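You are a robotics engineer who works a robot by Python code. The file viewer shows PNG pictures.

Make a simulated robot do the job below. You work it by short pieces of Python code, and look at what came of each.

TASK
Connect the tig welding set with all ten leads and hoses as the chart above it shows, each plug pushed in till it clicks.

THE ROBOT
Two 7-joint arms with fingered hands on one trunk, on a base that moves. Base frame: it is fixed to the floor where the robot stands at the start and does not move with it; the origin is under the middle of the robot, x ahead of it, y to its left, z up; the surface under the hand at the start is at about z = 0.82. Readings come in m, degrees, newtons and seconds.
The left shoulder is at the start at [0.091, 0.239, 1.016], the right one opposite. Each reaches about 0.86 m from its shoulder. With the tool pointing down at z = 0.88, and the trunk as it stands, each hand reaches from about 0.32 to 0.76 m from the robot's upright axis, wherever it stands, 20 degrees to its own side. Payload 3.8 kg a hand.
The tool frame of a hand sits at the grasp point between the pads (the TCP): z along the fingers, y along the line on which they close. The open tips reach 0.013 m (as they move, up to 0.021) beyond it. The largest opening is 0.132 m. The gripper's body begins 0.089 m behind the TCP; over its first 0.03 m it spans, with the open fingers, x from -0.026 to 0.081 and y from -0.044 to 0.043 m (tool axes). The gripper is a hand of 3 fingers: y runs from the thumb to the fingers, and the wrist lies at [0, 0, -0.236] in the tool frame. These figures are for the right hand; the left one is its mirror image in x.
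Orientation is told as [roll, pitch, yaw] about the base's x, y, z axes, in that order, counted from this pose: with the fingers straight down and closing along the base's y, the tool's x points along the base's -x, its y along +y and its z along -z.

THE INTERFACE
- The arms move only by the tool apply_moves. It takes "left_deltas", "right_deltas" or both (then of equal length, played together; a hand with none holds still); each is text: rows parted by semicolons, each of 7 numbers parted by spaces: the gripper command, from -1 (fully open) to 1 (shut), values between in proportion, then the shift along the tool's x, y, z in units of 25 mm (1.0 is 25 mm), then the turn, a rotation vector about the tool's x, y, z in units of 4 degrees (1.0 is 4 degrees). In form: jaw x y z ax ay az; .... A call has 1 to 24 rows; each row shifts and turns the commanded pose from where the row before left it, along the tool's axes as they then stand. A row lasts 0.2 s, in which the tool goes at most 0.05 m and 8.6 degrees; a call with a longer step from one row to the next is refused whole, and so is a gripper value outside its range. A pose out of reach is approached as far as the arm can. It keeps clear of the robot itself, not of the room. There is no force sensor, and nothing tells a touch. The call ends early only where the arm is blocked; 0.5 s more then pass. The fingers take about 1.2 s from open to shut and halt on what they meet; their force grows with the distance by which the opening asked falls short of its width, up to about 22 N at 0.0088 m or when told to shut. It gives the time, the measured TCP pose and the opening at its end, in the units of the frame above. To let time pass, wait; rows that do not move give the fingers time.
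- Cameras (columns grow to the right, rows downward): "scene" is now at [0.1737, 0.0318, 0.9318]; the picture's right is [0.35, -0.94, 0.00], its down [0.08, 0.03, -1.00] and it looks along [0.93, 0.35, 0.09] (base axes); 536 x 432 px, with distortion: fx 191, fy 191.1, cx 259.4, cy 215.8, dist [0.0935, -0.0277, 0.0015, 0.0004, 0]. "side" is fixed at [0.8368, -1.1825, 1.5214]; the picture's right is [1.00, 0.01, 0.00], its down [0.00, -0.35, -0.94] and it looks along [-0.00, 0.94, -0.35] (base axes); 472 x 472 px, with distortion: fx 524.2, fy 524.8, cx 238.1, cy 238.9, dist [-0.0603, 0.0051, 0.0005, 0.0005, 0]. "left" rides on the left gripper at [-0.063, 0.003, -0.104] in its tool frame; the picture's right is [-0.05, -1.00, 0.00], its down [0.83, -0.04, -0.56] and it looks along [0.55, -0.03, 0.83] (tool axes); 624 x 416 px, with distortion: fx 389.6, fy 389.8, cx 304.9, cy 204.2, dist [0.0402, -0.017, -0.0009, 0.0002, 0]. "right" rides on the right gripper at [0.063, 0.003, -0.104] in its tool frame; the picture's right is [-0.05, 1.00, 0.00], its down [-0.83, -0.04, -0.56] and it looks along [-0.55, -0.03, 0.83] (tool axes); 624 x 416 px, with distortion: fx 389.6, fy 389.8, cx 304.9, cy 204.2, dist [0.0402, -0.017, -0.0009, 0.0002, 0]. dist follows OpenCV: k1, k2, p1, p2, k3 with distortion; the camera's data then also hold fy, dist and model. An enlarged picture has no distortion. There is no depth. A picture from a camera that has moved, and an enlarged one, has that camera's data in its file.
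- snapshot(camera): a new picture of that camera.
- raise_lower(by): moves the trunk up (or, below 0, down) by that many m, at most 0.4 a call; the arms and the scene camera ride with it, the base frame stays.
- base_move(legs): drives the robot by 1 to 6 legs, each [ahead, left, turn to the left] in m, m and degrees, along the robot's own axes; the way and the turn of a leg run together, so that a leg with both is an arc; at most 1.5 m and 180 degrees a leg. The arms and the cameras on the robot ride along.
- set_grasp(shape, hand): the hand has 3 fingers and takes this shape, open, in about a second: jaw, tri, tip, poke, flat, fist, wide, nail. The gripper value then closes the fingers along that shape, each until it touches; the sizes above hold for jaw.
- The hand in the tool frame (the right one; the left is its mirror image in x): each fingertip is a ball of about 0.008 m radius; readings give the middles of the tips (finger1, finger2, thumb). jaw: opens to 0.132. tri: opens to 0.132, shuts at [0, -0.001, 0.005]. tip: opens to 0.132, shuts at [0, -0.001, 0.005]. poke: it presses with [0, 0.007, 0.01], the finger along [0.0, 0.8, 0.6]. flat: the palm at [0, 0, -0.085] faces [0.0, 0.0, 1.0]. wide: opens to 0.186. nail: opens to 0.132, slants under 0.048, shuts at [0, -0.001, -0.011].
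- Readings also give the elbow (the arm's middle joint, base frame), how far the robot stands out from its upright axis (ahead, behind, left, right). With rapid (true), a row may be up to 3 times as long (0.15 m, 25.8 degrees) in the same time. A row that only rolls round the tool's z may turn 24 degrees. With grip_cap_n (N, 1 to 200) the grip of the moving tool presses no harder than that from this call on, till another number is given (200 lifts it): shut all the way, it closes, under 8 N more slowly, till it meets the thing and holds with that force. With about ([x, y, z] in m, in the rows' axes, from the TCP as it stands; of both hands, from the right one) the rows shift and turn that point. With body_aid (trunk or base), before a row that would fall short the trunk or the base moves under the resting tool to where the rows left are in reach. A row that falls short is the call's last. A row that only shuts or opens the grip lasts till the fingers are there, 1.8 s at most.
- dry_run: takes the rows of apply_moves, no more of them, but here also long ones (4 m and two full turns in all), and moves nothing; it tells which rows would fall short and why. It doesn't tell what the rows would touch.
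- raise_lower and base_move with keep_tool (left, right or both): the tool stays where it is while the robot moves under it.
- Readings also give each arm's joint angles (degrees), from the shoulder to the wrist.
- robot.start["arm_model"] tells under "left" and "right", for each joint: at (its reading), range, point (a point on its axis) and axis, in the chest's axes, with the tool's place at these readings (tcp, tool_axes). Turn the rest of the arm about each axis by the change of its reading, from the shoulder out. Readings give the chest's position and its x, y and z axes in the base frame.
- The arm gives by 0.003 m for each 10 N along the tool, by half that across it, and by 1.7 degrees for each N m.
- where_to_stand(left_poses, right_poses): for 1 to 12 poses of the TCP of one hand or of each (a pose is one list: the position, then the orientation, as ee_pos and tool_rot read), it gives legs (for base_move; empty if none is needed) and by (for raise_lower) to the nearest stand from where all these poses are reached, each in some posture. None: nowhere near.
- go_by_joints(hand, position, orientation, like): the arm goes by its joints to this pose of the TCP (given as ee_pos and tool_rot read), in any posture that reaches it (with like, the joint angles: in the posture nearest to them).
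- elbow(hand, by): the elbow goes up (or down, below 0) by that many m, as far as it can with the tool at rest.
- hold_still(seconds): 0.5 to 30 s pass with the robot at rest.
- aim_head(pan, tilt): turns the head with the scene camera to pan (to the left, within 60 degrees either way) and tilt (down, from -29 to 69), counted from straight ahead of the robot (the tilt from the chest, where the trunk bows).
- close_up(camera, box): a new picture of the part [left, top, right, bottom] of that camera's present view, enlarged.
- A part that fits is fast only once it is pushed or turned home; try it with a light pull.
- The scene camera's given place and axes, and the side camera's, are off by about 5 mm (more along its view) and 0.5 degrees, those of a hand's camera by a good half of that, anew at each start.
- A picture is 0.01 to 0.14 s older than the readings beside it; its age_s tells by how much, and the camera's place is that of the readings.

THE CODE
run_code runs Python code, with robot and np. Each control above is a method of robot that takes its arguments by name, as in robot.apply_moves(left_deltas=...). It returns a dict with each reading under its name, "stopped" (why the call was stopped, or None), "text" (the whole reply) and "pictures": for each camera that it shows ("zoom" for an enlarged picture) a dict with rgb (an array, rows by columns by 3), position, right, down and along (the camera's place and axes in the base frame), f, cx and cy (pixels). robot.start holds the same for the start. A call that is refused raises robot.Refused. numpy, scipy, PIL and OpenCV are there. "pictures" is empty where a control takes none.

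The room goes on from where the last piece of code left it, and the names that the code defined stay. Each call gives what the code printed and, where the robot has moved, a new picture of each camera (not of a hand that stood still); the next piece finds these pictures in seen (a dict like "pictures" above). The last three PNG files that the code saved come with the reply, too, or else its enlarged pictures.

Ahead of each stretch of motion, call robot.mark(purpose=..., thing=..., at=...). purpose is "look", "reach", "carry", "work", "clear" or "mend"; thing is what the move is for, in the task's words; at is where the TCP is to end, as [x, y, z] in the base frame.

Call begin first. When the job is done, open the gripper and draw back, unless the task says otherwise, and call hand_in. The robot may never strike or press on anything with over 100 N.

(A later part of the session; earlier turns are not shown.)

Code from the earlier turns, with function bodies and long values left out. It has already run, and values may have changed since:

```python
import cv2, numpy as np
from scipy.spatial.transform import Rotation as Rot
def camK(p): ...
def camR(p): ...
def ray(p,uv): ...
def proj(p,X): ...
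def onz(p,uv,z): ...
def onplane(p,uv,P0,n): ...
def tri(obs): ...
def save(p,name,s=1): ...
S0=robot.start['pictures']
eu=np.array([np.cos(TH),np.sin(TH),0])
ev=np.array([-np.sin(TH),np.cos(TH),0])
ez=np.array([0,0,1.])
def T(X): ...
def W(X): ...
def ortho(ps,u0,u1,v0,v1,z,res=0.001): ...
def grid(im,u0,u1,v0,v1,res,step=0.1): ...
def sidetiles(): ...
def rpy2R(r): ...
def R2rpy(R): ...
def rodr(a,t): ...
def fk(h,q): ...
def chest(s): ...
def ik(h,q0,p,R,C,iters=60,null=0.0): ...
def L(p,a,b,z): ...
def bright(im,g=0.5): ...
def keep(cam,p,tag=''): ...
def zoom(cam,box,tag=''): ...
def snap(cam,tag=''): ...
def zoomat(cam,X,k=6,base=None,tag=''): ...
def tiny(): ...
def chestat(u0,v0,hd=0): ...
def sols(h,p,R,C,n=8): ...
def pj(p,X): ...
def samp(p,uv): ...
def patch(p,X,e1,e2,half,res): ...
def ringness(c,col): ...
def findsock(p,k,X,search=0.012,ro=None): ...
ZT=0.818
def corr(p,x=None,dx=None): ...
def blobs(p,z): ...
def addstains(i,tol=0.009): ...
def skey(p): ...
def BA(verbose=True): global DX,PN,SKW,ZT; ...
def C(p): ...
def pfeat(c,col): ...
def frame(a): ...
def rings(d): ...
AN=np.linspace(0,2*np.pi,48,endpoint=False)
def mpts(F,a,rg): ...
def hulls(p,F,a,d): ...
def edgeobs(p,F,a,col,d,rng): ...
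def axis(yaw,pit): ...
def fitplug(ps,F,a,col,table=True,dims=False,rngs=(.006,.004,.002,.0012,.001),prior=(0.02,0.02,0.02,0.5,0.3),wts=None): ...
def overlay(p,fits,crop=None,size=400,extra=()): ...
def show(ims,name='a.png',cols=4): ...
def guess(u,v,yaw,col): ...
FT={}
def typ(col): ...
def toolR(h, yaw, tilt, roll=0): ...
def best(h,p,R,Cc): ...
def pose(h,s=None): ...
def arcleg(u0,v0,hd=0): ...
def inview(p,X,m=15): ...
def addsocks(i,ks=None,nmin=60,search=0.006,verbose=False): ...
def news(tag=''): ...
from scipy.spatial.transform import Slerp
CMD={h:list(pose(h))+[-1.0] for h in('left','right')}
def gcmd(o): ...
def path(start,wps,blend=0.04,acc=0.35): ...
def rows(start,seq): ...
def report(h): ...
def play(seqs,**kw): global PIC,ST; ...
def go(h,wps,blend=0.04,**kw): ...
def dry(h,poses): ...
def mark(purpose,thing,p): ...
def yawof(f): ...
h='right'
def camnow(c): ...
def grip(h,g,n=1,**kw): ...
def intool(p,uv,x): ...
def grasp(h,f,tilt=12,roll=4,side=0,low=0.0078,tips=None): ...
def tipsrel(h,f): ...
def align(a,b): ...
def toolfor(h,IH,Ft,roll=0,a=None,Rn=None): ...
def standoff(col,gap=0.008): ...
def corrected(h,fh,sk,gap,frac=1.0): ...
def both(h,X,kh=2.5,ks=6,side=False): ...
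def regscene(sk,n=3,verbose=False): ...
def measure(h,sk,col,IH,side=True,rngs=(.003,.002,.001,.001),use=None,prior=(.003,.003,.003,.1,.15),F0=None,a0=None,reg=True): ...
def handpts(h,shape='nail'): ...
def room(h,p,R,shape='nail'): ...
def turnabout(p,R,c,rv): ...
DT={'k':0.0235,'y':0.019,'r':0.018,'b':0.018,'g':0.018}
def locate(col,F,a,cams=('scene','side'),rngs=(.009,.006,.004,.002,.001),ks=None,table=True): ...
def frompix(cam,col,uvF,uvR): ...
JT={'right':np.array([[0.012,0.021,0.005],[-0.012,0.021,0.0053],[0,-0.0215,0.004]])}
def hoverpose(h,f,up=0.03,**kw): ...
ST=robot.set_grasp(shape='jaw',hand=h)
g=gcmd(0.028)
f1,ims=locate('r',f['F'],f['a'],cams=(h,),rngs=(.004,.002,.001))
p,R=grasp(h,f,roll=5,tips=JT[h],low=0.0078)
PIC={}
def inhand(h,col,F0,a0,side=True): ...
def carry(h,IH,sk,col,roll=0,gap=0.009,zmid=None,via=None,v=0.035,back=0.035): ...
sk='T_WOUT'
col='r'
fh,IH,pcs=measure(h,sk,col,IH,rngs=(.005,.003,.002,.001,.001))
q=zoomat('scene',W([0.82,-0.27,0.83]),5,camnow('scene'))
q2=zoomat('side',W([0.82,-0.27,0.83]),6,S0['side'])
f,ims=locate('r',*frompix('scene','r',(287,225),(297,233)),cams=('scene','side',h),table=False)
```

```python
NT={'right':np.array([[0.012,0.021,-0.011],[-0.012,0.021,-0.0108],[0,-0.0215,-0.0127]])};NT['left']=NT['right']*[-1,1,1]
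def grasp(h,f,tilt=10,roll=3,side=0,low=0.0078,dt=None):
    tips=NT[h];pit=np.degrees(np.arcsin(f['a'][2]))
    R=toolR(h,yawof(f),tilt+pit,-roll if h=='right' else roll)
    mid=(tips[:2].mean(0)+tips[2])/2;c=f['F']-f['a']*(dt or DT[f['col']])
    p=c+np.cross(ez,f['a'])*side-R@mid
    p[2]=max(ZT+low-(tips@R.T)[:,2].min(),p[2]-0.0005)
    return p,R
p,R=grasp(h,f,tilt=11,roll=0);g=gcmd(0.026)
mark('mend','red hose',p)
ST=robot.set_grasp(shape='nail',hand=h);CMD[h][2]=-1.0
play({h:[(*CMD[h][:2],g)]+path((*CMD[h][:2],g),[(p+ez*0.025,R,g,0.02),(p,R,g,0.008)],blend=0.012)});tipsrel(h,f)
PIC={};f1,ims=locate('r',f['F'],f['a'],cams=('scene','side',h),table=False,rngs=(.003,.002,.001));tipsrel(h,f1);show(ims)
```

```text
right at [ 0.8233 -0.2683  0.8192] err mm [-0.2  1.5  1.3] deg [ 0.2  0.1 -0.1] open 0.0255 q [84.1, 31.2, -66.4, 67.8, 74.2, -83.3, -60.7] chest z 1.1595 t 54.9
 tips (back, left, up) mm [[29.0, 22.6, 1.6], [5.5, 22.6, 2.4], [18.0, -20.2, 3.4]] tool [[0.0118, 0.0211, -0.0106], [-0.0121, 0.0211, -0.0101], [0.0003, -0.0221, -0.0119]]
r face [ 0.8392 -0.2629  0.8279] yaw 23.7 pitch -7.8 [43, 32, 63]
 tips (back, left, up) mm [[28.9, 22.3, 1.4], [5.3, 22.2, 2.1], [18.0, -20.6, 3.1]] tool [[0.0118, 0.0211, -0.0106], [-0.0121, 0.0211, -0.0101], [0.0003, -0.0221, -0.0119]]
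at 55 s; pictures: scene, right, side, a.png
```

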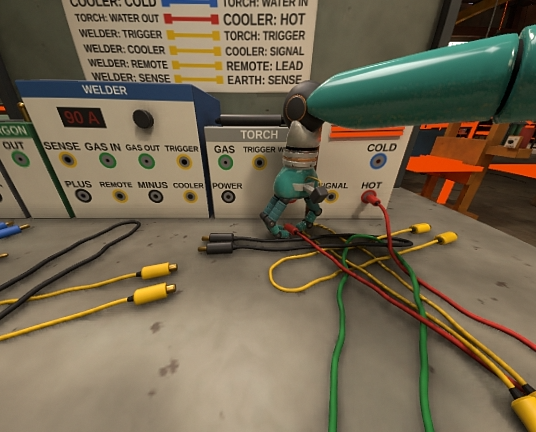

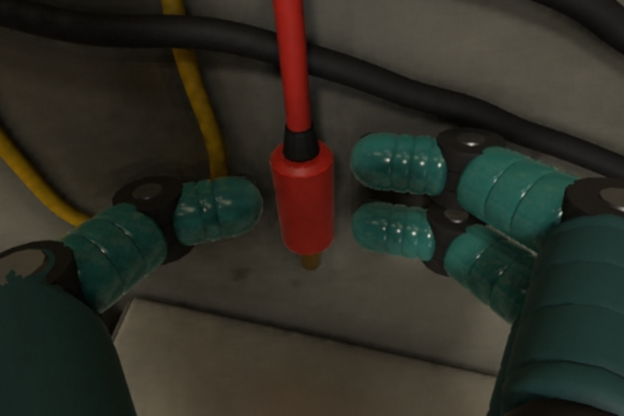

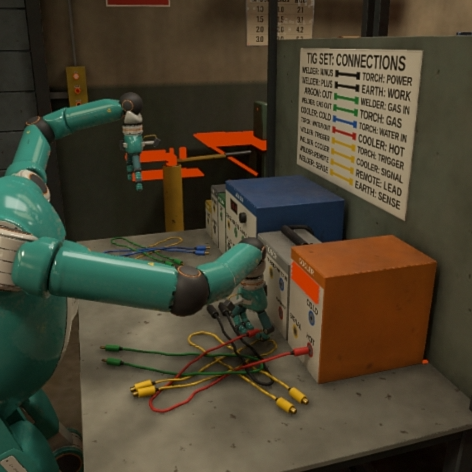

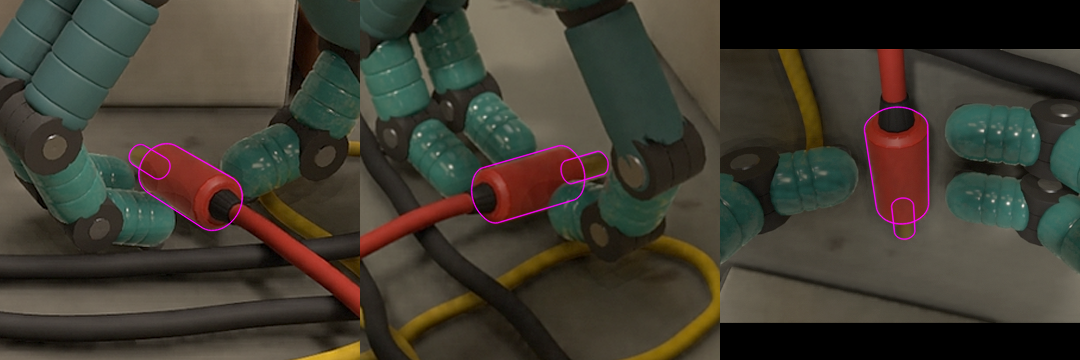

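```python
def tipsrel(h,f):
    pp,RR=pose(h);e1,e2=frame(f['a'])
    print(' tips (back, left, up) mm',[((np.array([-f['a'],e1,e2])@(pp+RR@t-f['F']))*1000).round(1).tolist() for t in ST[h+'_fingertips']])
def predIH(h,f):
    pp,RR=pose(h);F=RR.T@(f['F']-pp);a=RR.T@f['a'];a[1]=0;a/=np.linalg.norm(a);F[1]=-0.001
    return F,a
f=f1
grip(h,1.0,grip_cap_n=9);tipsrel(h,f);IH=predIH(h,f)
mark('carry','red hose',SKW[sk]-eu*0.022)
p,R=CMD[h][:2]
carry(h,IH,sk,col,roll=0,via=[(p+ez*0.035,R)],v=0.015,back=0.012)
fh,IH,pcs=measure(h,sk,col,IH,rngs=(.005,.003,.002,.001,.001));tipsrel(h,fh)
```

```text
right at [ 0.8248 -0.2699  0.8192] err mm [1.3 0.  1.3] deg [ 0.1  0.  -0.1] open 0.013 q [84.1, 31.2, -66.4, 67.8, 74.1, -83.3, -60.6] chest z 1.1593 t 56.0
 tips (back, left, up) mm [[28.6, 12.3, -2.7], [5.1, 12.9, 2.2], [16.6, -17.6, 1.7]]
right at [ 0.8584 -0.2727  0.8677] err mm [ 1.2  2.  -0.8] deg [-0.1  0.1  0. ] open 0.0109 q [87.3, 32.9, -64.8, 70.2, 69.3, -83.8, -35.7] chest z 1.1599 t 58.1
[[0.0121, 0.0118, -0.0117], [-0.0116, 0.0114, -0.0112], [-0.0003, -0.0173, -0.012]]
 right shift [ 0.1 -0.   0.1] n126 r[16.43 11.6 ]; scene shift [-0.1  0.1 -0.2] n87 r[16.48 11.65]; side shift [-0.1  0.2  0.2] n138 r[16.14 11.73];
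tip-socket [-8.   1.2 -3.1] face [-22.3   0.8  -2.5] yaw,pitch [ 1.5 -2.4] [42, 26, 29] sd [0.3 0.2 0.2] [0.4 0.4]
in tool [-0.0159 -0.0022 -0.0063] [-0.9742  0.0259  0.2243] was [-0.0164 -0.001  -0.0079] [-0.9825  0.      0.1865]
 tips (back, left, up) mm [[28.1, 14.8, -1.1], [4.9, 13.8, 3.8], [16.8, -14.6, 2.0]]
at 61 s; pictures: scene, right, side, a.png
```

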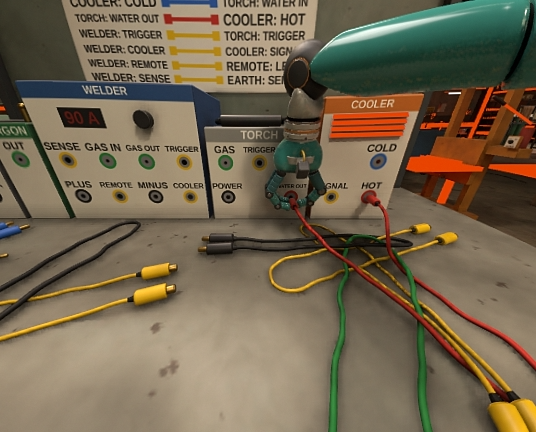

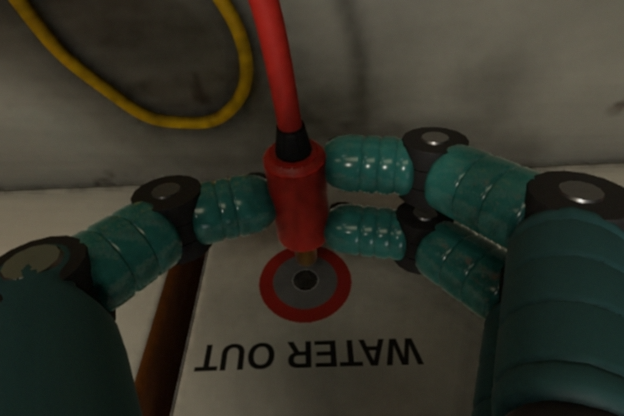

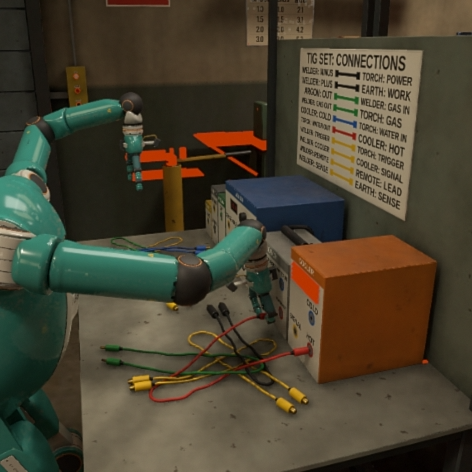

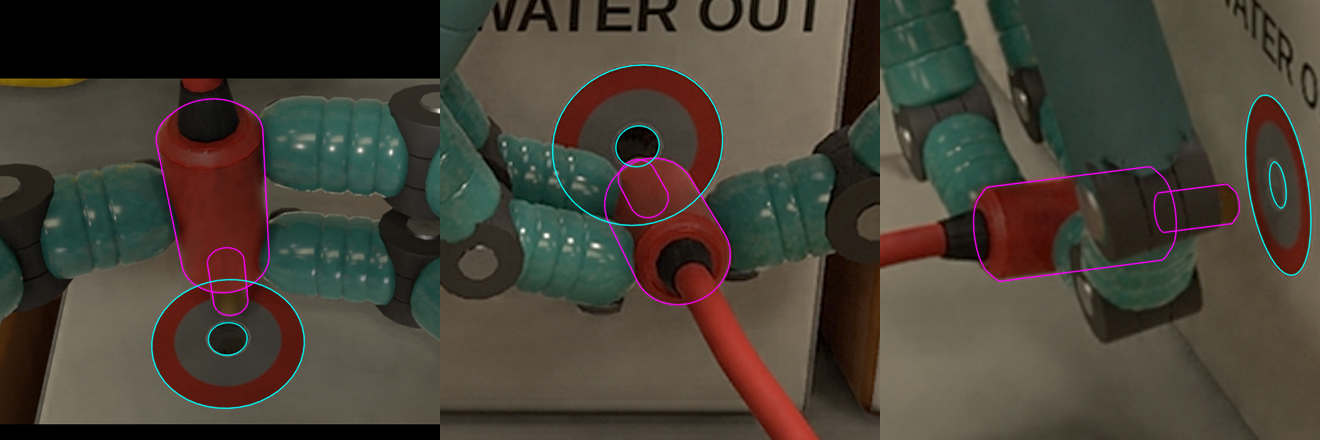

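```python
p2,R2=corrected(h,fh,sk,0.002)
mark('work','red hose',p2+eu*0.013)
go(h,[(p2,R2,1.0,0.004)]);PIC={}
fh,IH,pcs=measure(h,sk,col,IH);tipsrel(h,fh)
```

```text
right at [ 0.8639 -0.2736  0.8697] err mm [ 0.3  1.6 -0.8] deg [-0.1  0.  -0. ] open 0.0108 q [87.3, 33.2, -65.0, 71.3, 67.1, -82.8, -33.0] chest z 1.1597 t 61.9
 right shift [-0.   0.3 -0.1] n94 r[16.3  11.51]; scene shift [0.  0.  0.1] n68 r[16.5  11.67]; side shift [-0.1  0.1  0.2] n127 r[16.16 11.7 ];
tip-socket [-2.1  0.2 -1. ] face [-16.4   0.2  -0.4] yaw,pitch [-0.  -2.1] [30, 29, 35] sd [0.3 0.2 0.2] [0.4 0.4]
in tool [-0.0165 -0.0015 -0.0056] [-0.9645  0.0268  0.2628] was [-0.0159 -0.0022 -0.0063] [-0.9742  0.0259  0.2243]
 tips (back, left, up) mm [[28.9, 14.1, -1.7], [5.9, 13.1, 4.1], [17.8, -15.3, 1.9]]
at 64 s; pictures: scene, right, side, a.png
```

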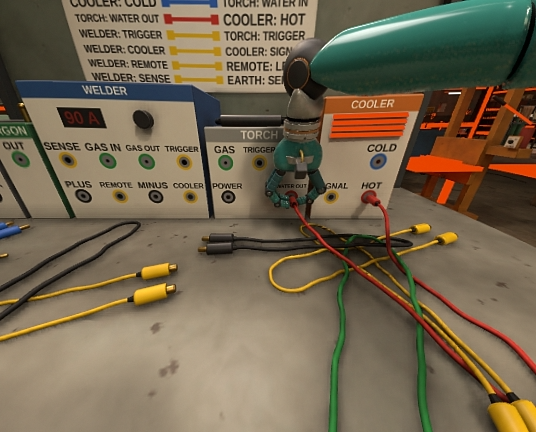

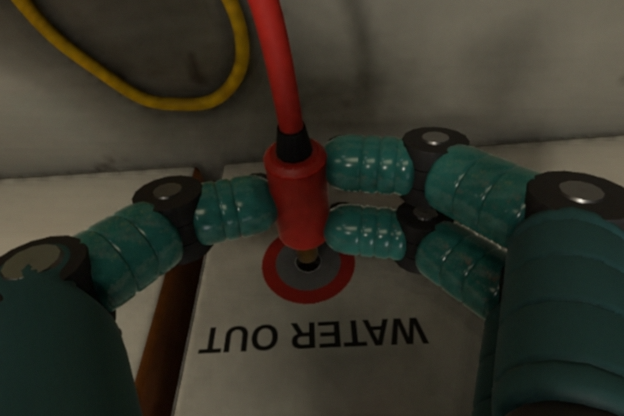

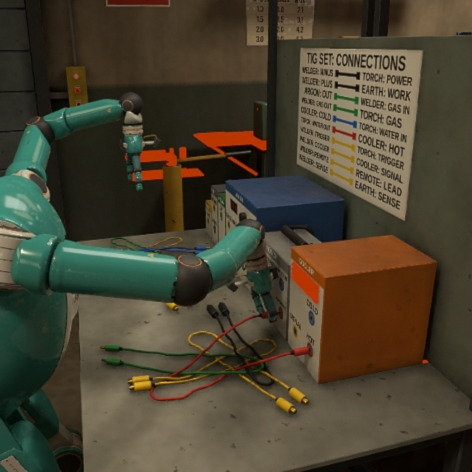

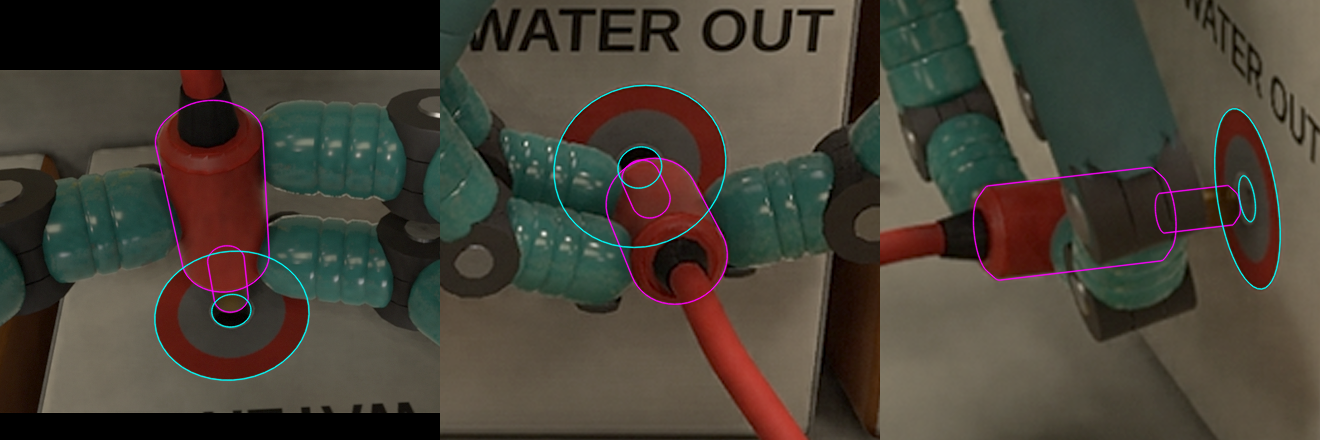

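```python
p2,R2=corrected(h,fh,sk,0.001);p2=p2+ez*0.0002
go(h,[(p2,R2,1.0,0.002),(p2+eu*0.010,R2,1.0,0.004)],blend=0.0005);print(ST[h+'_fingertips'])
go(h,[(p2+eu*0.0155,R2,1.0,0.003)]);print(ST[h+'_fingertips']);PIC={}
fh,IH,pcs=measure(h,sk,col,IH,F0=SKW[sk]-eu*0.003,a0=eu,rngs=(.004,.003,.002,.001,.001));tipsrel(h,fh)
```

```text
right at [ 0.8748 -0.2727  0.8703] err mm [-0.3  2.7 -0.3] deg [-0.1  0.1  0.2] open 0.011 q [87.3, 33.0, -65.2, 70.5, 65.4, -81.1, -33.3] chest z 1.1597 t 65.1
[[0.0121, 0.0118, -0.0117], [-0.0116, 0.0114, -0.0112], [0.0002, -0.0166, -0.0133]]
right at [ 0.8774 -0.274   0.8699] err mm [-3.1  1.5 -0.7] deg [-0.1  0.2  0.2] open 0.0115 q [87.5, 32.5, -65.2, 69.0, 65.6, -80.9, -34.2] chest z 1.1599 t 65.7
[[0.0121, 0.0118, -0.0117], [-0.0116, 0.0114, -0.0112], [0.0002, -0.0166, -0.0133]]
 right shift [-0.4 -1.2 -0.4] n68 r[16.24 11.42]; scene shift [-0.   0.1 -0.2] n53 r[16.34 11.5 ]; side shift [-0.1  0.  -0. ] n54 r[16.05 11.89];
tip-socket [10.3 -1.2 -2.1] face [-4.  -0.8 -1.6] yaw,pitch [-1.6 -2. ] [33, 26, 18] sd [0.4 0.2 0.4] [0.5 0.8]
in tool [-0.0153 -0.0023 -0.004 ] [-0.956  -0.005   0.2933] was [-0.0165 -0.0015 -0.0056] [-0.9645  0.0268  0.2628]
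 tips (back, left, up) mm [[28.5, 13.9, -0.7], [5.7, 13.6, 5.8], [17.4, -14.4, 4.3]]
at 66 s; pictures: scene, right, side, a.png
```

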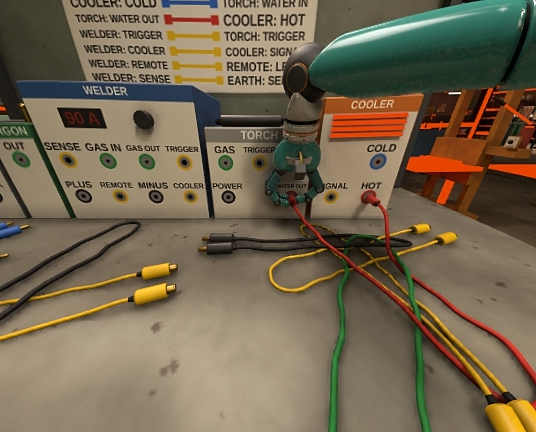

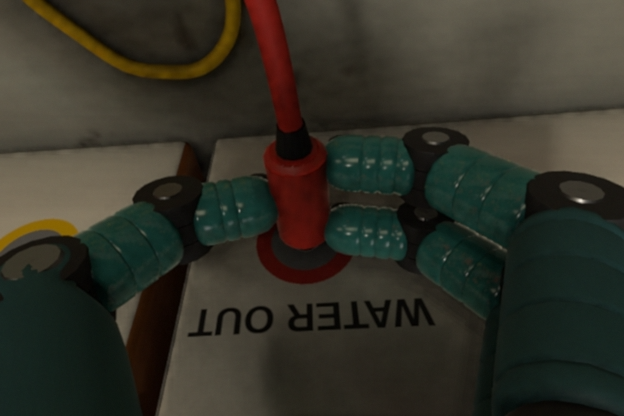

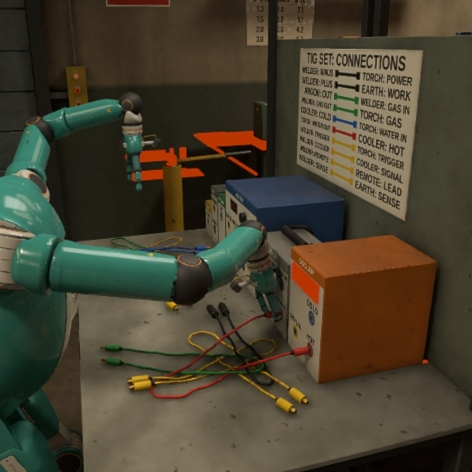

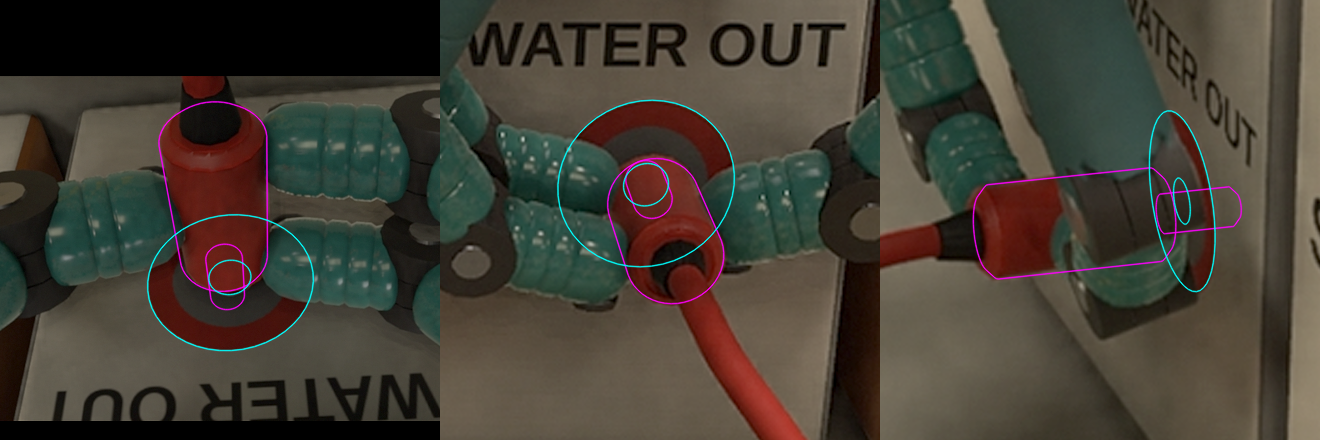

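```python
pc,Rc=CMD[h][:2];pa=pc-eu*0.0035
mark('work','red hose',pa-eu*0.0045)
go(h,[(pa,Rc,1.0,0.004),(pa-eu*0.0045,Rc,1.0,0.002)],blend=0.0005);print(ST[h+'_fingertips']);PIC={}
fh,IH,pcs=measure(h,sk,col,IH,F0=SKW[sk]-eu*0.006,a0=eu,rngs=(.004,.003,.002,.001,.001));tipsrel(h,fh)
```

```text
right at [ 0.8752 -0.274   0.8703] err mm [ 2.7  1.4 -0.3] deg [ 0.  -0.1  0.1] open 0.0113 q [87.2, 33.1, -65.1, 70.8, 65.2, -81.2, -33.1] chest z 1.1593 t 66.8
[[0.0121, 0.0118, -0.0117], [-0.0117, 0.0128, -0.0112], [0.0002, -0.0166, -0.0133]]
 right shift [ 0.   0.3 -0. ] n68 r[16.48 11.61]; scene shift [0.  0.  0.1] n54 r[16.53 11.67]; side shift [-0.   0.1  0.1] n82 r[16.28 11.75];
tip-socket [ 8.8 -1.6 -3.6] face [-5.5 -1.1 -2.3] yaw,pitch [-1.8 -5.1] [36, 26, 16] sd [0.4 0.2 0.4] [0.5 0.9]
in tool [-0.0157 -0.0025 -0.0027] [-0.9369 -0.0075  0.3494] was [-0.0153 -0.0023 -0.004 ] [-0.956  -0.005   0.2933]
 tips (back, left, up) mm [[29.3, 14.1, -1.2], [6.9, 15.2, 6.6], [18.5, -14.3, 4.4]]
at 67 s; pictures: scene, side, a.png
```

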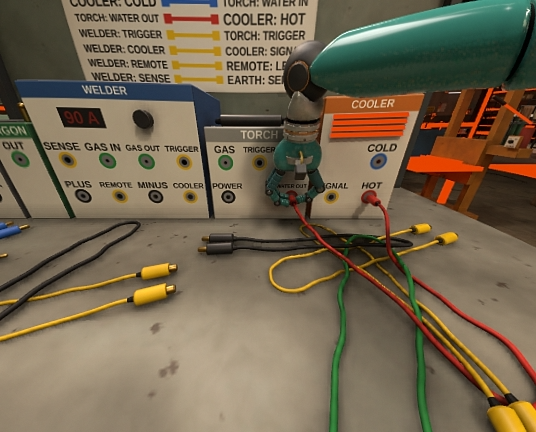

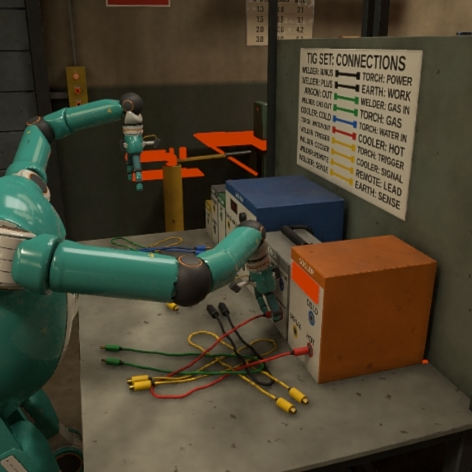

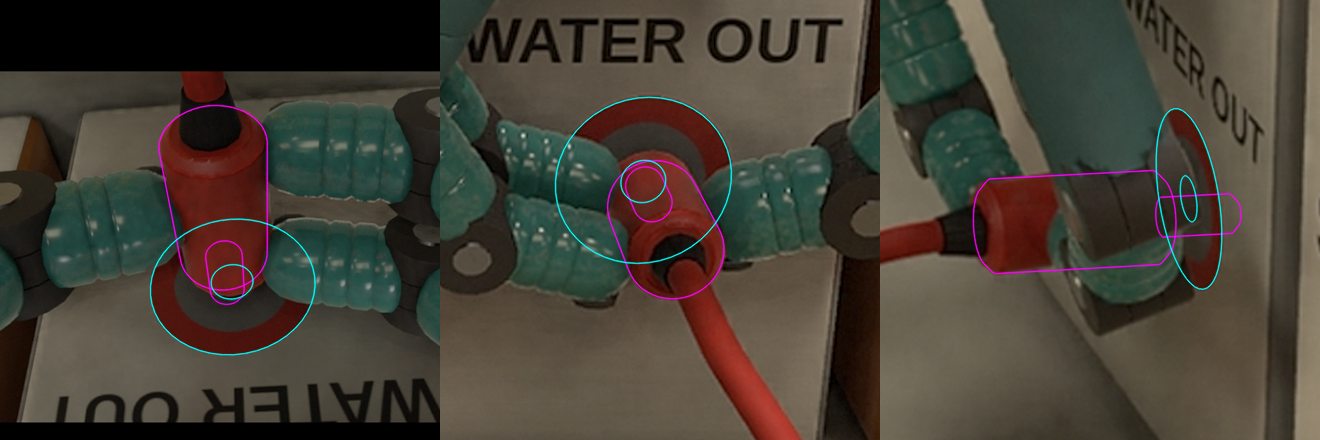

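```python
def release(h,thing,up=0.05,back=0.035,o=0.03,go_on=()):
    pc,Rc=CMD[h][:2];g=gcmd(o);p0=pc+eu*0.002;zt=-Rc[:,2]
    wps=[(p0+zt*0.022,Rc,g,0.015),(p0+zt*up-eu*back,Rc,g,0.035)]+list(go_on)
    mark('clear',thing,wps[1][0])
    play({h:[(p0,Rc,g)]*2+path((p0,Rc,g),wps)});PIC.clear()
def seated(sk,col,cams=('scene','side')):
    regscene(sk);ps=[]
    for c in cams:
        base=S0['side'] if c=='side' else camnow(c)
        if not inview(C(base),SKW[sk],5): continue
        q=C(zoomat(c,SKW[sk]-eu*0.015,6 if c in('side','scene') else 2.5,base));r=findsock(q,sk,SKW[sk],0.003)
        if r and r['n']>=45:
            o,v=ray(q,r['uv']);d=SKW[sk]-o;d-=v*(v@d);q['position']=q['position']+d
        ps.append(q)
    f=fitplug(ps,SKW[sk]-eu*0.0035,eu,col,table=False,rngs=(.003,.002,.001,.001),prior=(.004,.0003,.0003,.03,.03))
    print(sk,'face',(T(f['F']-SKW[sk])*1000).round(1),np.degrees(f['x'][3:5]).round(1),f['n'])
    return f,[overlay(q,[f],size=360,crop=0.04) for q in ps],ps
release(h,'red hose')
f1,ims,ps=seated('T_WOUT','r',('scene','side',h));f2,ims2,_=seated('C_HOT','r');show(ims+ims2,cols=3)
```

```text
right at [ 0.8269 -0.2748  0.9184] err mm [ 0.5  0.4 -0.4] deg [ 0.  -0.1 -0. ] open 0.0283 q [89.0, 39.8, -63.5, 87.2, 68.2, -88.3, -24.0] chest z 1.1594 t 68.4
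T_WOUT face [-6.6 -0.1 -0.4] [1.3 2.7] [33, 65, 37]
C_HOT face [-3.8  0.3 -0.1] [-1.7  1.3] [44, 61]
at 68 s; pictures: scene, right, side, a.png
```

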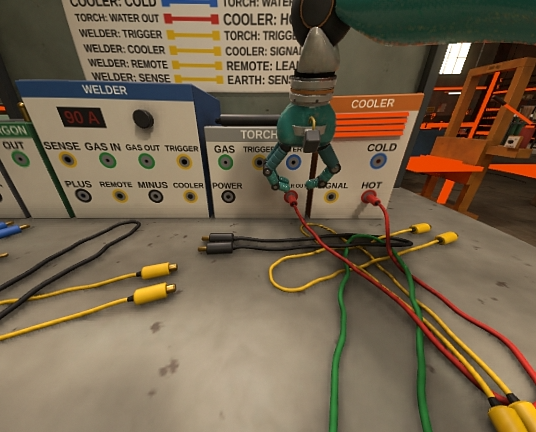

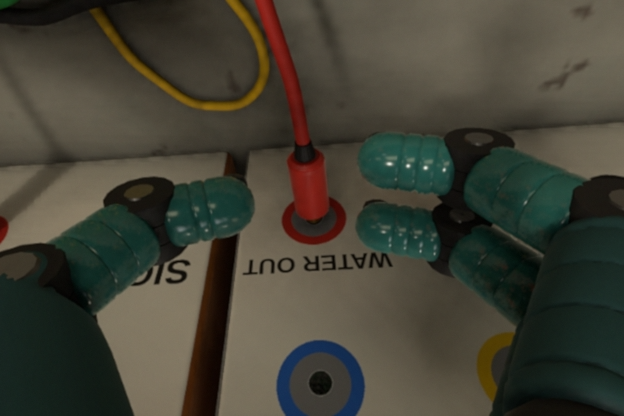

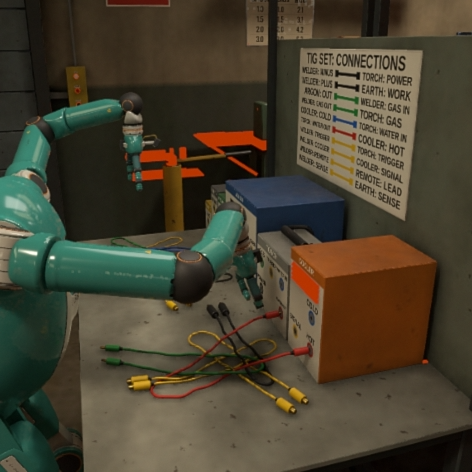

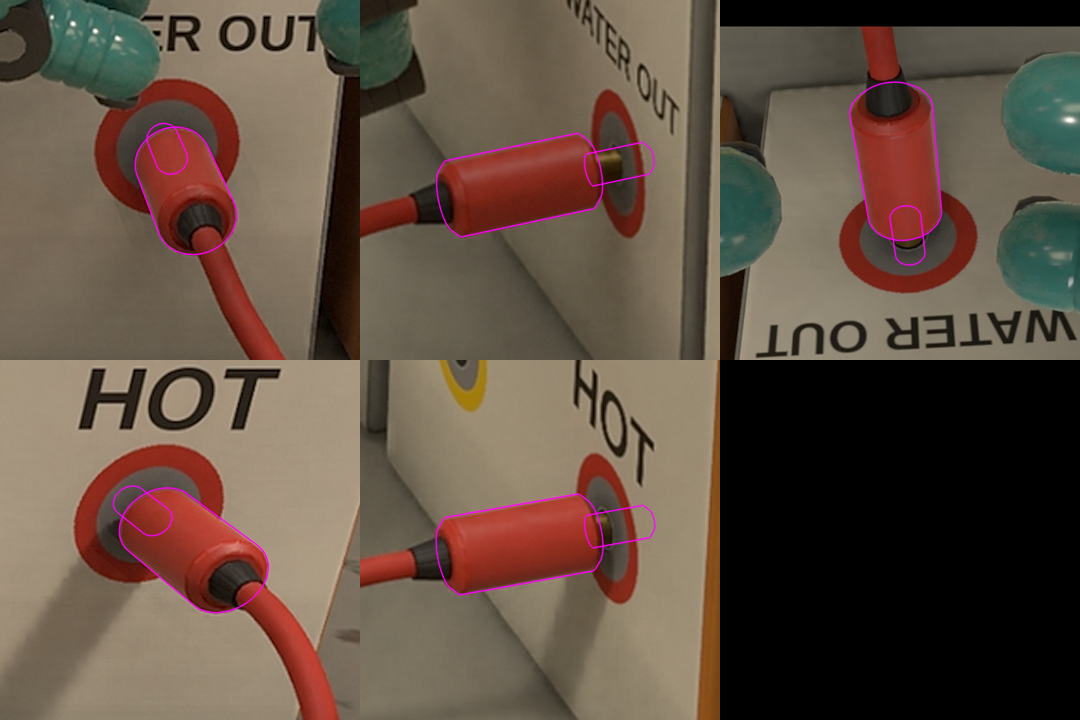

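```python
def regrip_pose(h,sk,gap,dt,tilt=11,roll=3,yaw=0):
    tips=NT[h];R=toolR(h,yaw,tilt,-roll if h=='right' else roll);mid=(tips[:2].mean(0)+tips[2])/2
    return SKW[sk]-eu*(gap+dt)-R@mid,R
p,R=regrip_pose(h,'T_WOUT',0.0066,0.0212,yaw=1);p=p-ez*0.001-ev*0.0008
mark('mend','red hose',p+eu*0.0066)
g=gcmd(0.027)
go(h,[(p-R[:,2]*0.022,R,g,0.025),(p,R,g,0.008)],blend=0.012);tipsrel(h,f1)
grip(h,1.0,grip_cap_n=16);tipsrel(h,f1)
def depth(sk,col,gap0):
    PIC.clear();regscene(sk);ps=[]
    for c in('side','scene',h):
        base=S0['side'] if c=='side' else camnow(c)
        q=C(zoomat(c,SKW[sk]-eu*0.018,6 if c in('side','scene') else 2.2,base));r=findsock(q,sk,SKW[sk],0.003)
        if r and r['n']>=45:
            o,v=ray(q,r['uv']);d=SKW[sk]-o;d-=v*(v@d);q['position']=q['position']+d
        ps.append(q)
    f=fitplug(ps,SKW[sk]-eu*gap0,eu,col,table=False,rngs=(.004,.003,.002,.001,.001),prior=(.004,.0001,.0001,.03,.03))
    print(sk,'face',(T(f['F']-SKW[sk])*1000).round(1),np.degrees(f['x'][3:5]).round(1),f['n']);tipsrel(h,f)
    ex=[SKW[sk]+0.0165*(np.cos(AN)[:,None]*ev+np.sin(AN)[:,None]*ez)]
    return f,[overlay(q,[f],size=360,crop=0.036,extra=ex) for q in ps]
fa,ims=depth('T_WOUT','r',0.0066)
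go(h,[(p+eu*0.005,R,1.0,0.002)])
fb,ims2=depth('T_WOUT','r',0.003);show(ims+ims2,cols=3)
```

```text
right at [ 0.8694 -0.2748  0.867 ] err mm [-0.1  0.8  0.2] deg [ 0.   0.1 -0. ] open 0.0281 q [86.8, 33.3, -63.3, 67.8, 70.6, -81.0, -39.5] chest z 1.1594 t 69.9
 tips (back, left, up) mm [[32.8, 23.5, -0.6], [8.6, 22.7, 2.9], [21.5, -21.8, -0.3]]
right at [ 0.8695 -0.2749  0.8671] err mm [0.  0.8 0.3] deg [ 0.   0.1 -0. ] open 0.0119 q [86.8, 33.4, -63.3, 67.8, 70.5, -81.0, -39.5] chest z 1.1594 t 71.3
 tips (back, left, up) mm [[32.9, 13.8, -0.9], [9.5, 13.4, 2.6], [21.5, -15.3, 0.9]]
T_WOUT face [-6.7 -0.  -0.1] [2.3 2.6] [7, 23, 27]
 tips (back, left, up) mm [[32.6, 14.2, -1.4], [9.2, 13.4, 2.2], [21.6, -15.1, 0.5]]
right at [ 0.8722 -0.2746  0.8669] err mm [-2.3  1.   0.1] deg [-0.1  0.2  0.1] open 0.0118 q [86.9, 32.9, -63.3, 66.7, 70.7, -80.9, -40.1] chest z 1.1585 t 72.1
T_WOUT face [-6.6 -0.  -0.1] [1.8 2.8] [8, 23, 24]
 tips (back, left, up) mm [[30.2, 14.0, -1.5], [6.7, 13.5, 1.9], [18.8, -15.1, 0.3]]
at 72 s; pictures: scene, right, side, a.png
```

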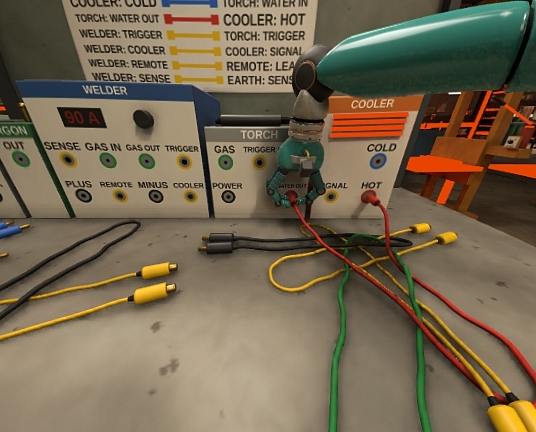

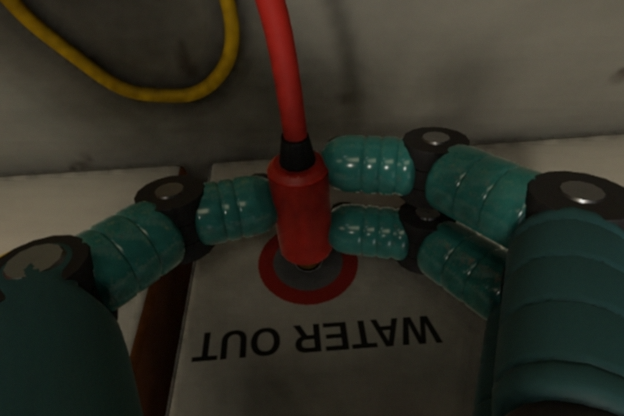

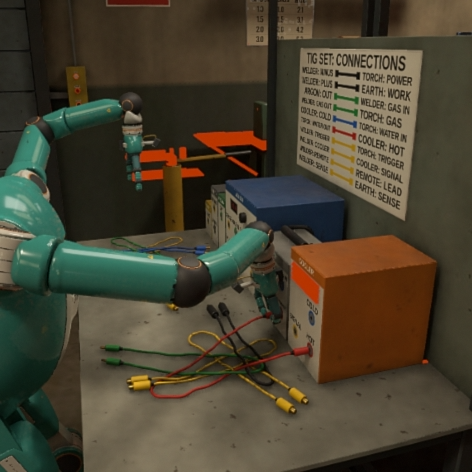

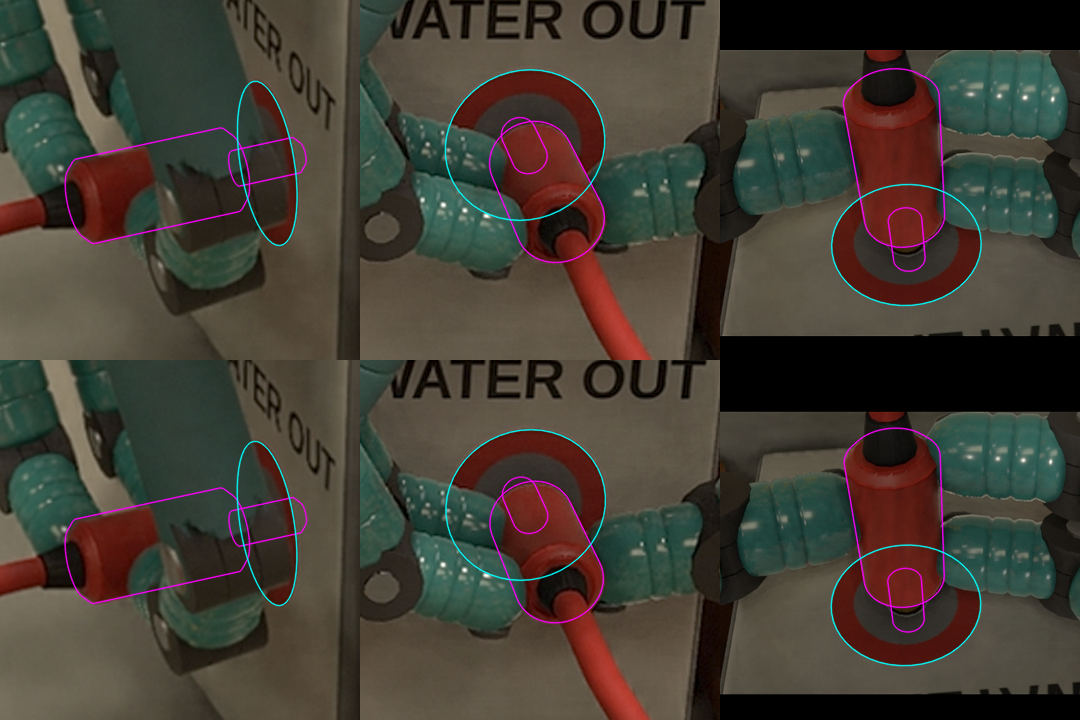

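```python
mark('work','red hose',p+eu*0.009)
pz=p+ez*0.0008
play({h:[(pz+eu*0.005,R,1.0)]*2+path((pz+eu*0.005,R,1.0),[(pz+eu*0.009,R,1.0,0.003)])},grip_cap_n=200)
fb,ims2=depth('T_WOUT','r',0.005);show(ims2,cols=3)
```

```text
right at [ 0.8737 -0.2742  0.8673] err mm [-4.8  1.5 -0.3] deg [-0.1  0.3  0. ] open 0.0109 q [87.2, 32.5, -63.2, 65.6, 70.8, -80.9, -40.7] chest z 1.1585 t 73.0
T_WOUT face [-4.1 -0.  -0.1] [1.4 1.8] [8, 25, 25]
 tips (back, left, up) mm [[31.2, 14.3, -1.6], [7.8, 12.9, 1.3], [19.7, -14.7, 0.4]]
at 73 s; pictures: scene, side, a.png
```

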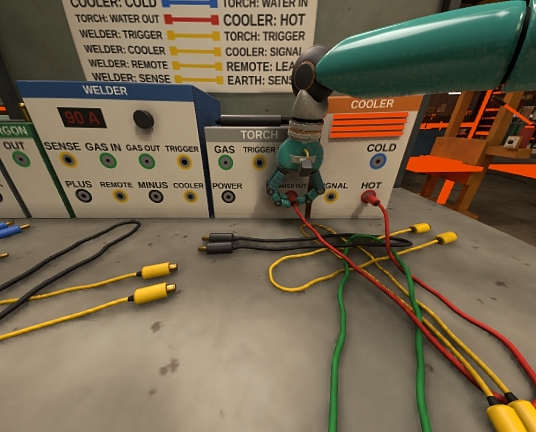

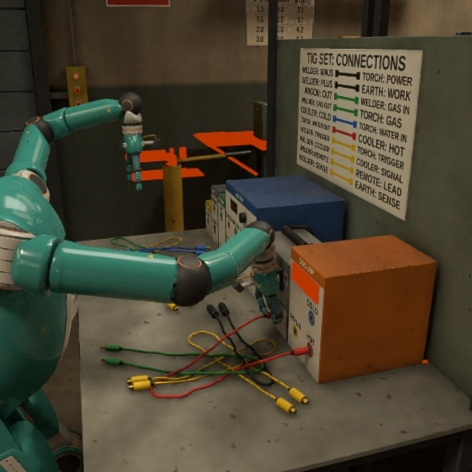

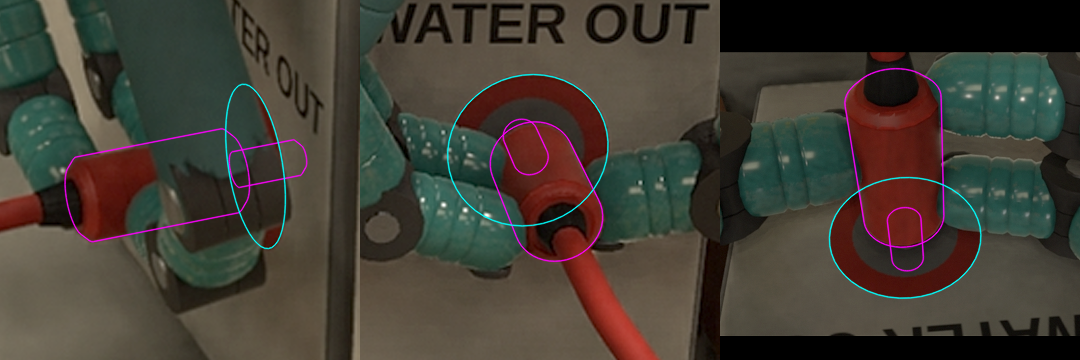

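```python
mark('work','red hose',pz+eu*0.012)
go(h,[(pz+eu*0.012+ez*0.0004,R,1.0,0.003)])
fb,ims2=depth('T_WOUT','r',0.003);show(ims2,cols=3);print(room(h,*pose(h)))
```

```text
right at [ 0.8777 -0.2736  0.8662] err mm [-3.9  2.  -1.8] deg [-0.1  0.3  0. ] open 0.0109 q [87.4, 31.9, -63.2, 64.2, 70.9, -80.7, -41.6] chest z 1.1585 t 73.8
T_WOUT face [ 0.6 -0.  -0.1] [1.  2.1] [18, 27, 35]
 tips (back, left, up) mm [[32.1, 14.7, -2.5], [8.7, 13.4, 0.3], [20.4, -14.3, -0.6]]
{'f_joint': 0.2, 'f_mid': 4.2, 'f_tip': 0.4, 't_mid': 14.1, 't_joint': 10.2, 'palm': 8.1, 'ring': 12.1, 'block': -10.1}
at 74 s; pictures: scene, right, side, a.png
```

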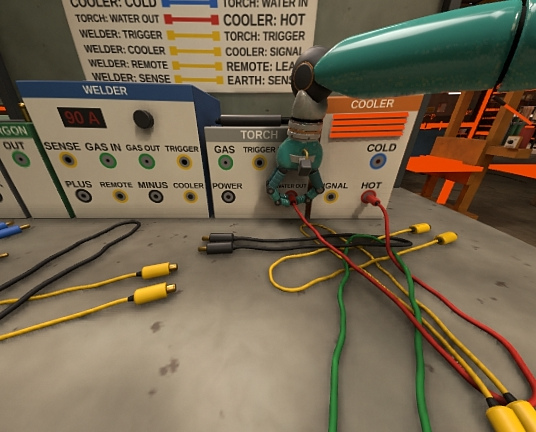

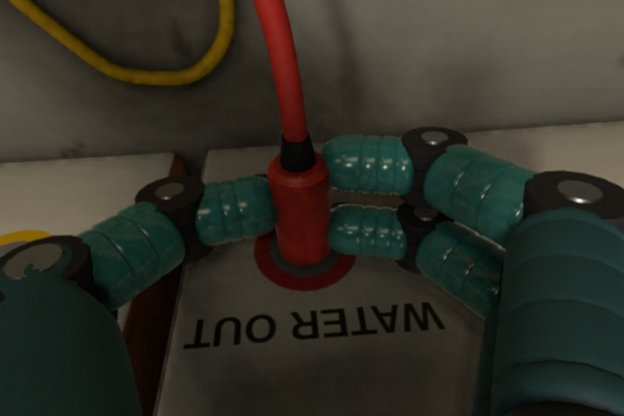

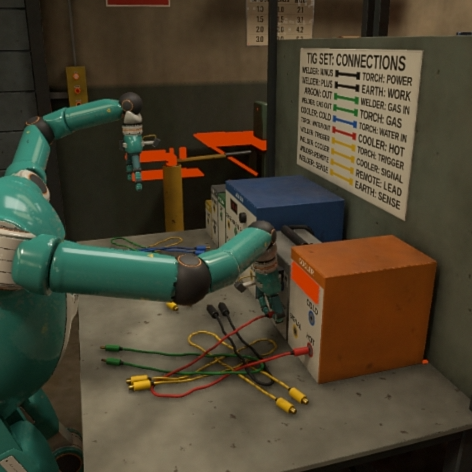

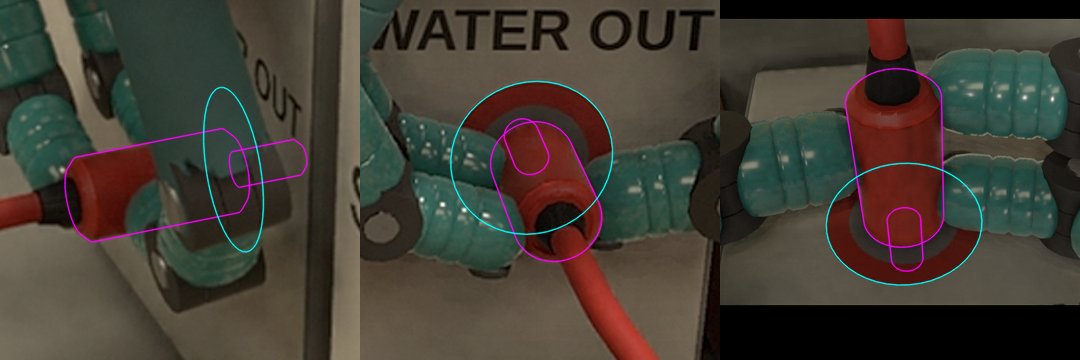

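```python
def pull(h,thing,extra=0.0025):
    pc,Rc=CMD[h][:2];e=T(pose(h)[0]-pc);pa=pc+eu*(e[0]-0.001)
    mark('work',thing,pa-eu*extra)
    go(h,[(pa,Rc,1.0,0.005),(pa-eu*extra,Rc,1.0,0.002)],blend=0.0005)
pull(h,'red hose')
fb,ims=depth('T_WOUT','r',0.0)
p,R=regrip_pose(h,'C_HOT',0.0038,0.0212,yaw=-0.5);p=p-ez*0.0004+ev*0.0003
g=gcmd(0.028);pc,Rc=CMD[h][:2];p0=pc+eu*0.002
mark('clear','red hose',p0-Rc[:,2]*0.04)
play({h:[(p0,Rc,g)]*2+path((p0,Rc,g),[(p0-Rc[:,2]*0.035-eu*0.012,Rc,g,0.02),(p-R[:,2]*0.04-eu*0.012,R,g,0.04),(p-R[:,2]*0.02,R,g,0.015)],blend=0.025)});PIC.clear()
f1,ims1,_=seated('T_WOUT','r');f2,ims2,_=seated('C_HOT','r',('side',h));show(ims1+ims2);tipsrel(h,f2)
```

```text
right at [ 0.8762 -0.2745  0.8669] err mm [ 2.1  1.1 -1.1] deg [ 0.  -0.1  0.1] open 0.0105 q [87.2, 32.5, -63.0, 65.7, 70.5, -80.8, -40.7] chest z 1.1597 t 74.7
T_WOUT face [ 0.8 -0.  -0. ] [1.4 1.3] [20, 28, 33]
 tips (back, left, up) mm [[33.6, 14.0, -2.3], [9.4, 14.0, 2.4], [22.2, -15.0, -0.2]]
right at [ 0.8688 -0.4524  0.886 ] err mm [ 0.4  3.1 -1. ] deg [0.  0.1 0.2] open 0.0277 q [78.8, 55.1, -57.5, 76.4, 76.5, -80.5, -52.6] chest z 1.1586 t 77.3
T_WOUT face [-0.1 -0.1  0.1] [1.  0.1] [35, 18]
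C_HOT face [-3.6  0.2 -0.1] [-1.1  1. ] [13, 30]
 tips (back, left, up) mm [[36.2, 23.9, 16.8], [13.3, 24.0, 21.5], [24.5, -20.6, 18.6]]
at 77 s; pictures: scene, right, side, a.png
```

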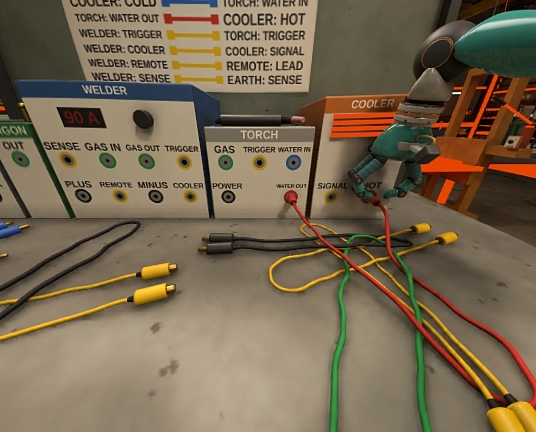

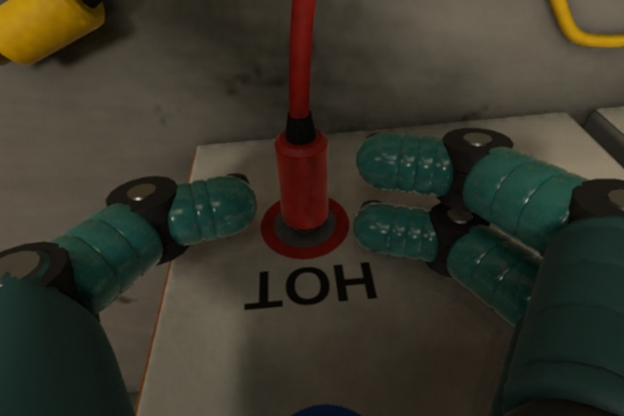

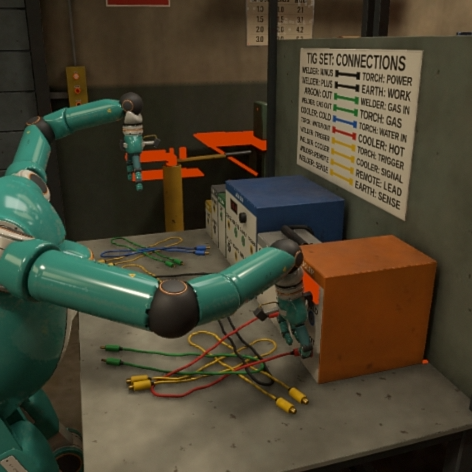

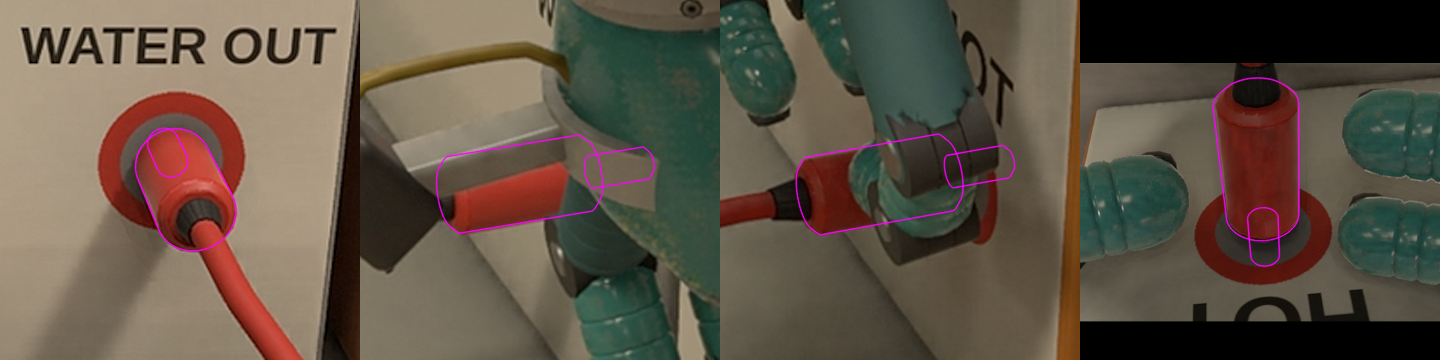

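```python
p=p-ev*0.0015+ez*0.0006
mark('mend','red hose',p+eu*0.0038)
go(h,[(p,R,g,0.008)]);tipsrel(h,f2)
grip(h,1.0,grip_cap_n=200);tipsrel(h,f2)
mark('work','red hose',p+eu*0.0038)
go(h,[(p+eu*0.0085,R,1.0,0.003)])
fb,ims=depth('C_HOT','r',0.001);show(ims);print(room(h,*pose(h)))
```

```text
right at [ 0.872  -0.4546  0.8675] err mm [-0.2  1.4 -0.5] deg [0.  0.1 0.2] open 0.0277 q [78.6, 54.2, -59.6, 74.4, 76.5, -77.8, -53.3] chest z 1.1582 t 78.4
 tips (back, left, up) mm [[33.3, 21.8, -1.7], [10.3, 22.0, 2.9], [21.6, -22.7, 0.1]]
right at [ 0.8722 -0.4546  0.8669] err mm [ 0.   1.4 -1.1] deg [ 0.  -0.   0.2] open 0.0131 q [78.5, 54.2, -59.6, 74.4, 76.4, -77.7, -53.3] chest z 1.1582 t 79.7
 tips (back, left, up) mm [[33.1, 12.4, -1.1], [10.5, 14.4, 2.2], [21.2, -14.2, 0.3]]
right at [ 0.877  -0.4539  0.8671] err mm [-3.7  2.1 -0.9] deg [-0.1  0.1  0.3] open 0.0122 q [79.1, 53.1, -59.6, 72.1, 76.5, -77.9, -54.7] chest z 1.1582 t 80.7
C_HOT face [ 0.6  0.  -0.1] [-0.3  0.9] [15, 26, 40]
 tips (back, left, up) mm [[33.0, 14.4, -2.7], [9.3, 14.6, 1.4], [20.7, -12.9, 0.4]]
{'f_joint': 0.2, 'f_mid': 4.2, 'f_tip': 0.8, 't_mid': 16.4, 't_joint': 11.9, 'palm': 9.7, 'ring': 13.5, 'block': -8.8}
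at 81 s; pictures: scene, right, side, a.png
```

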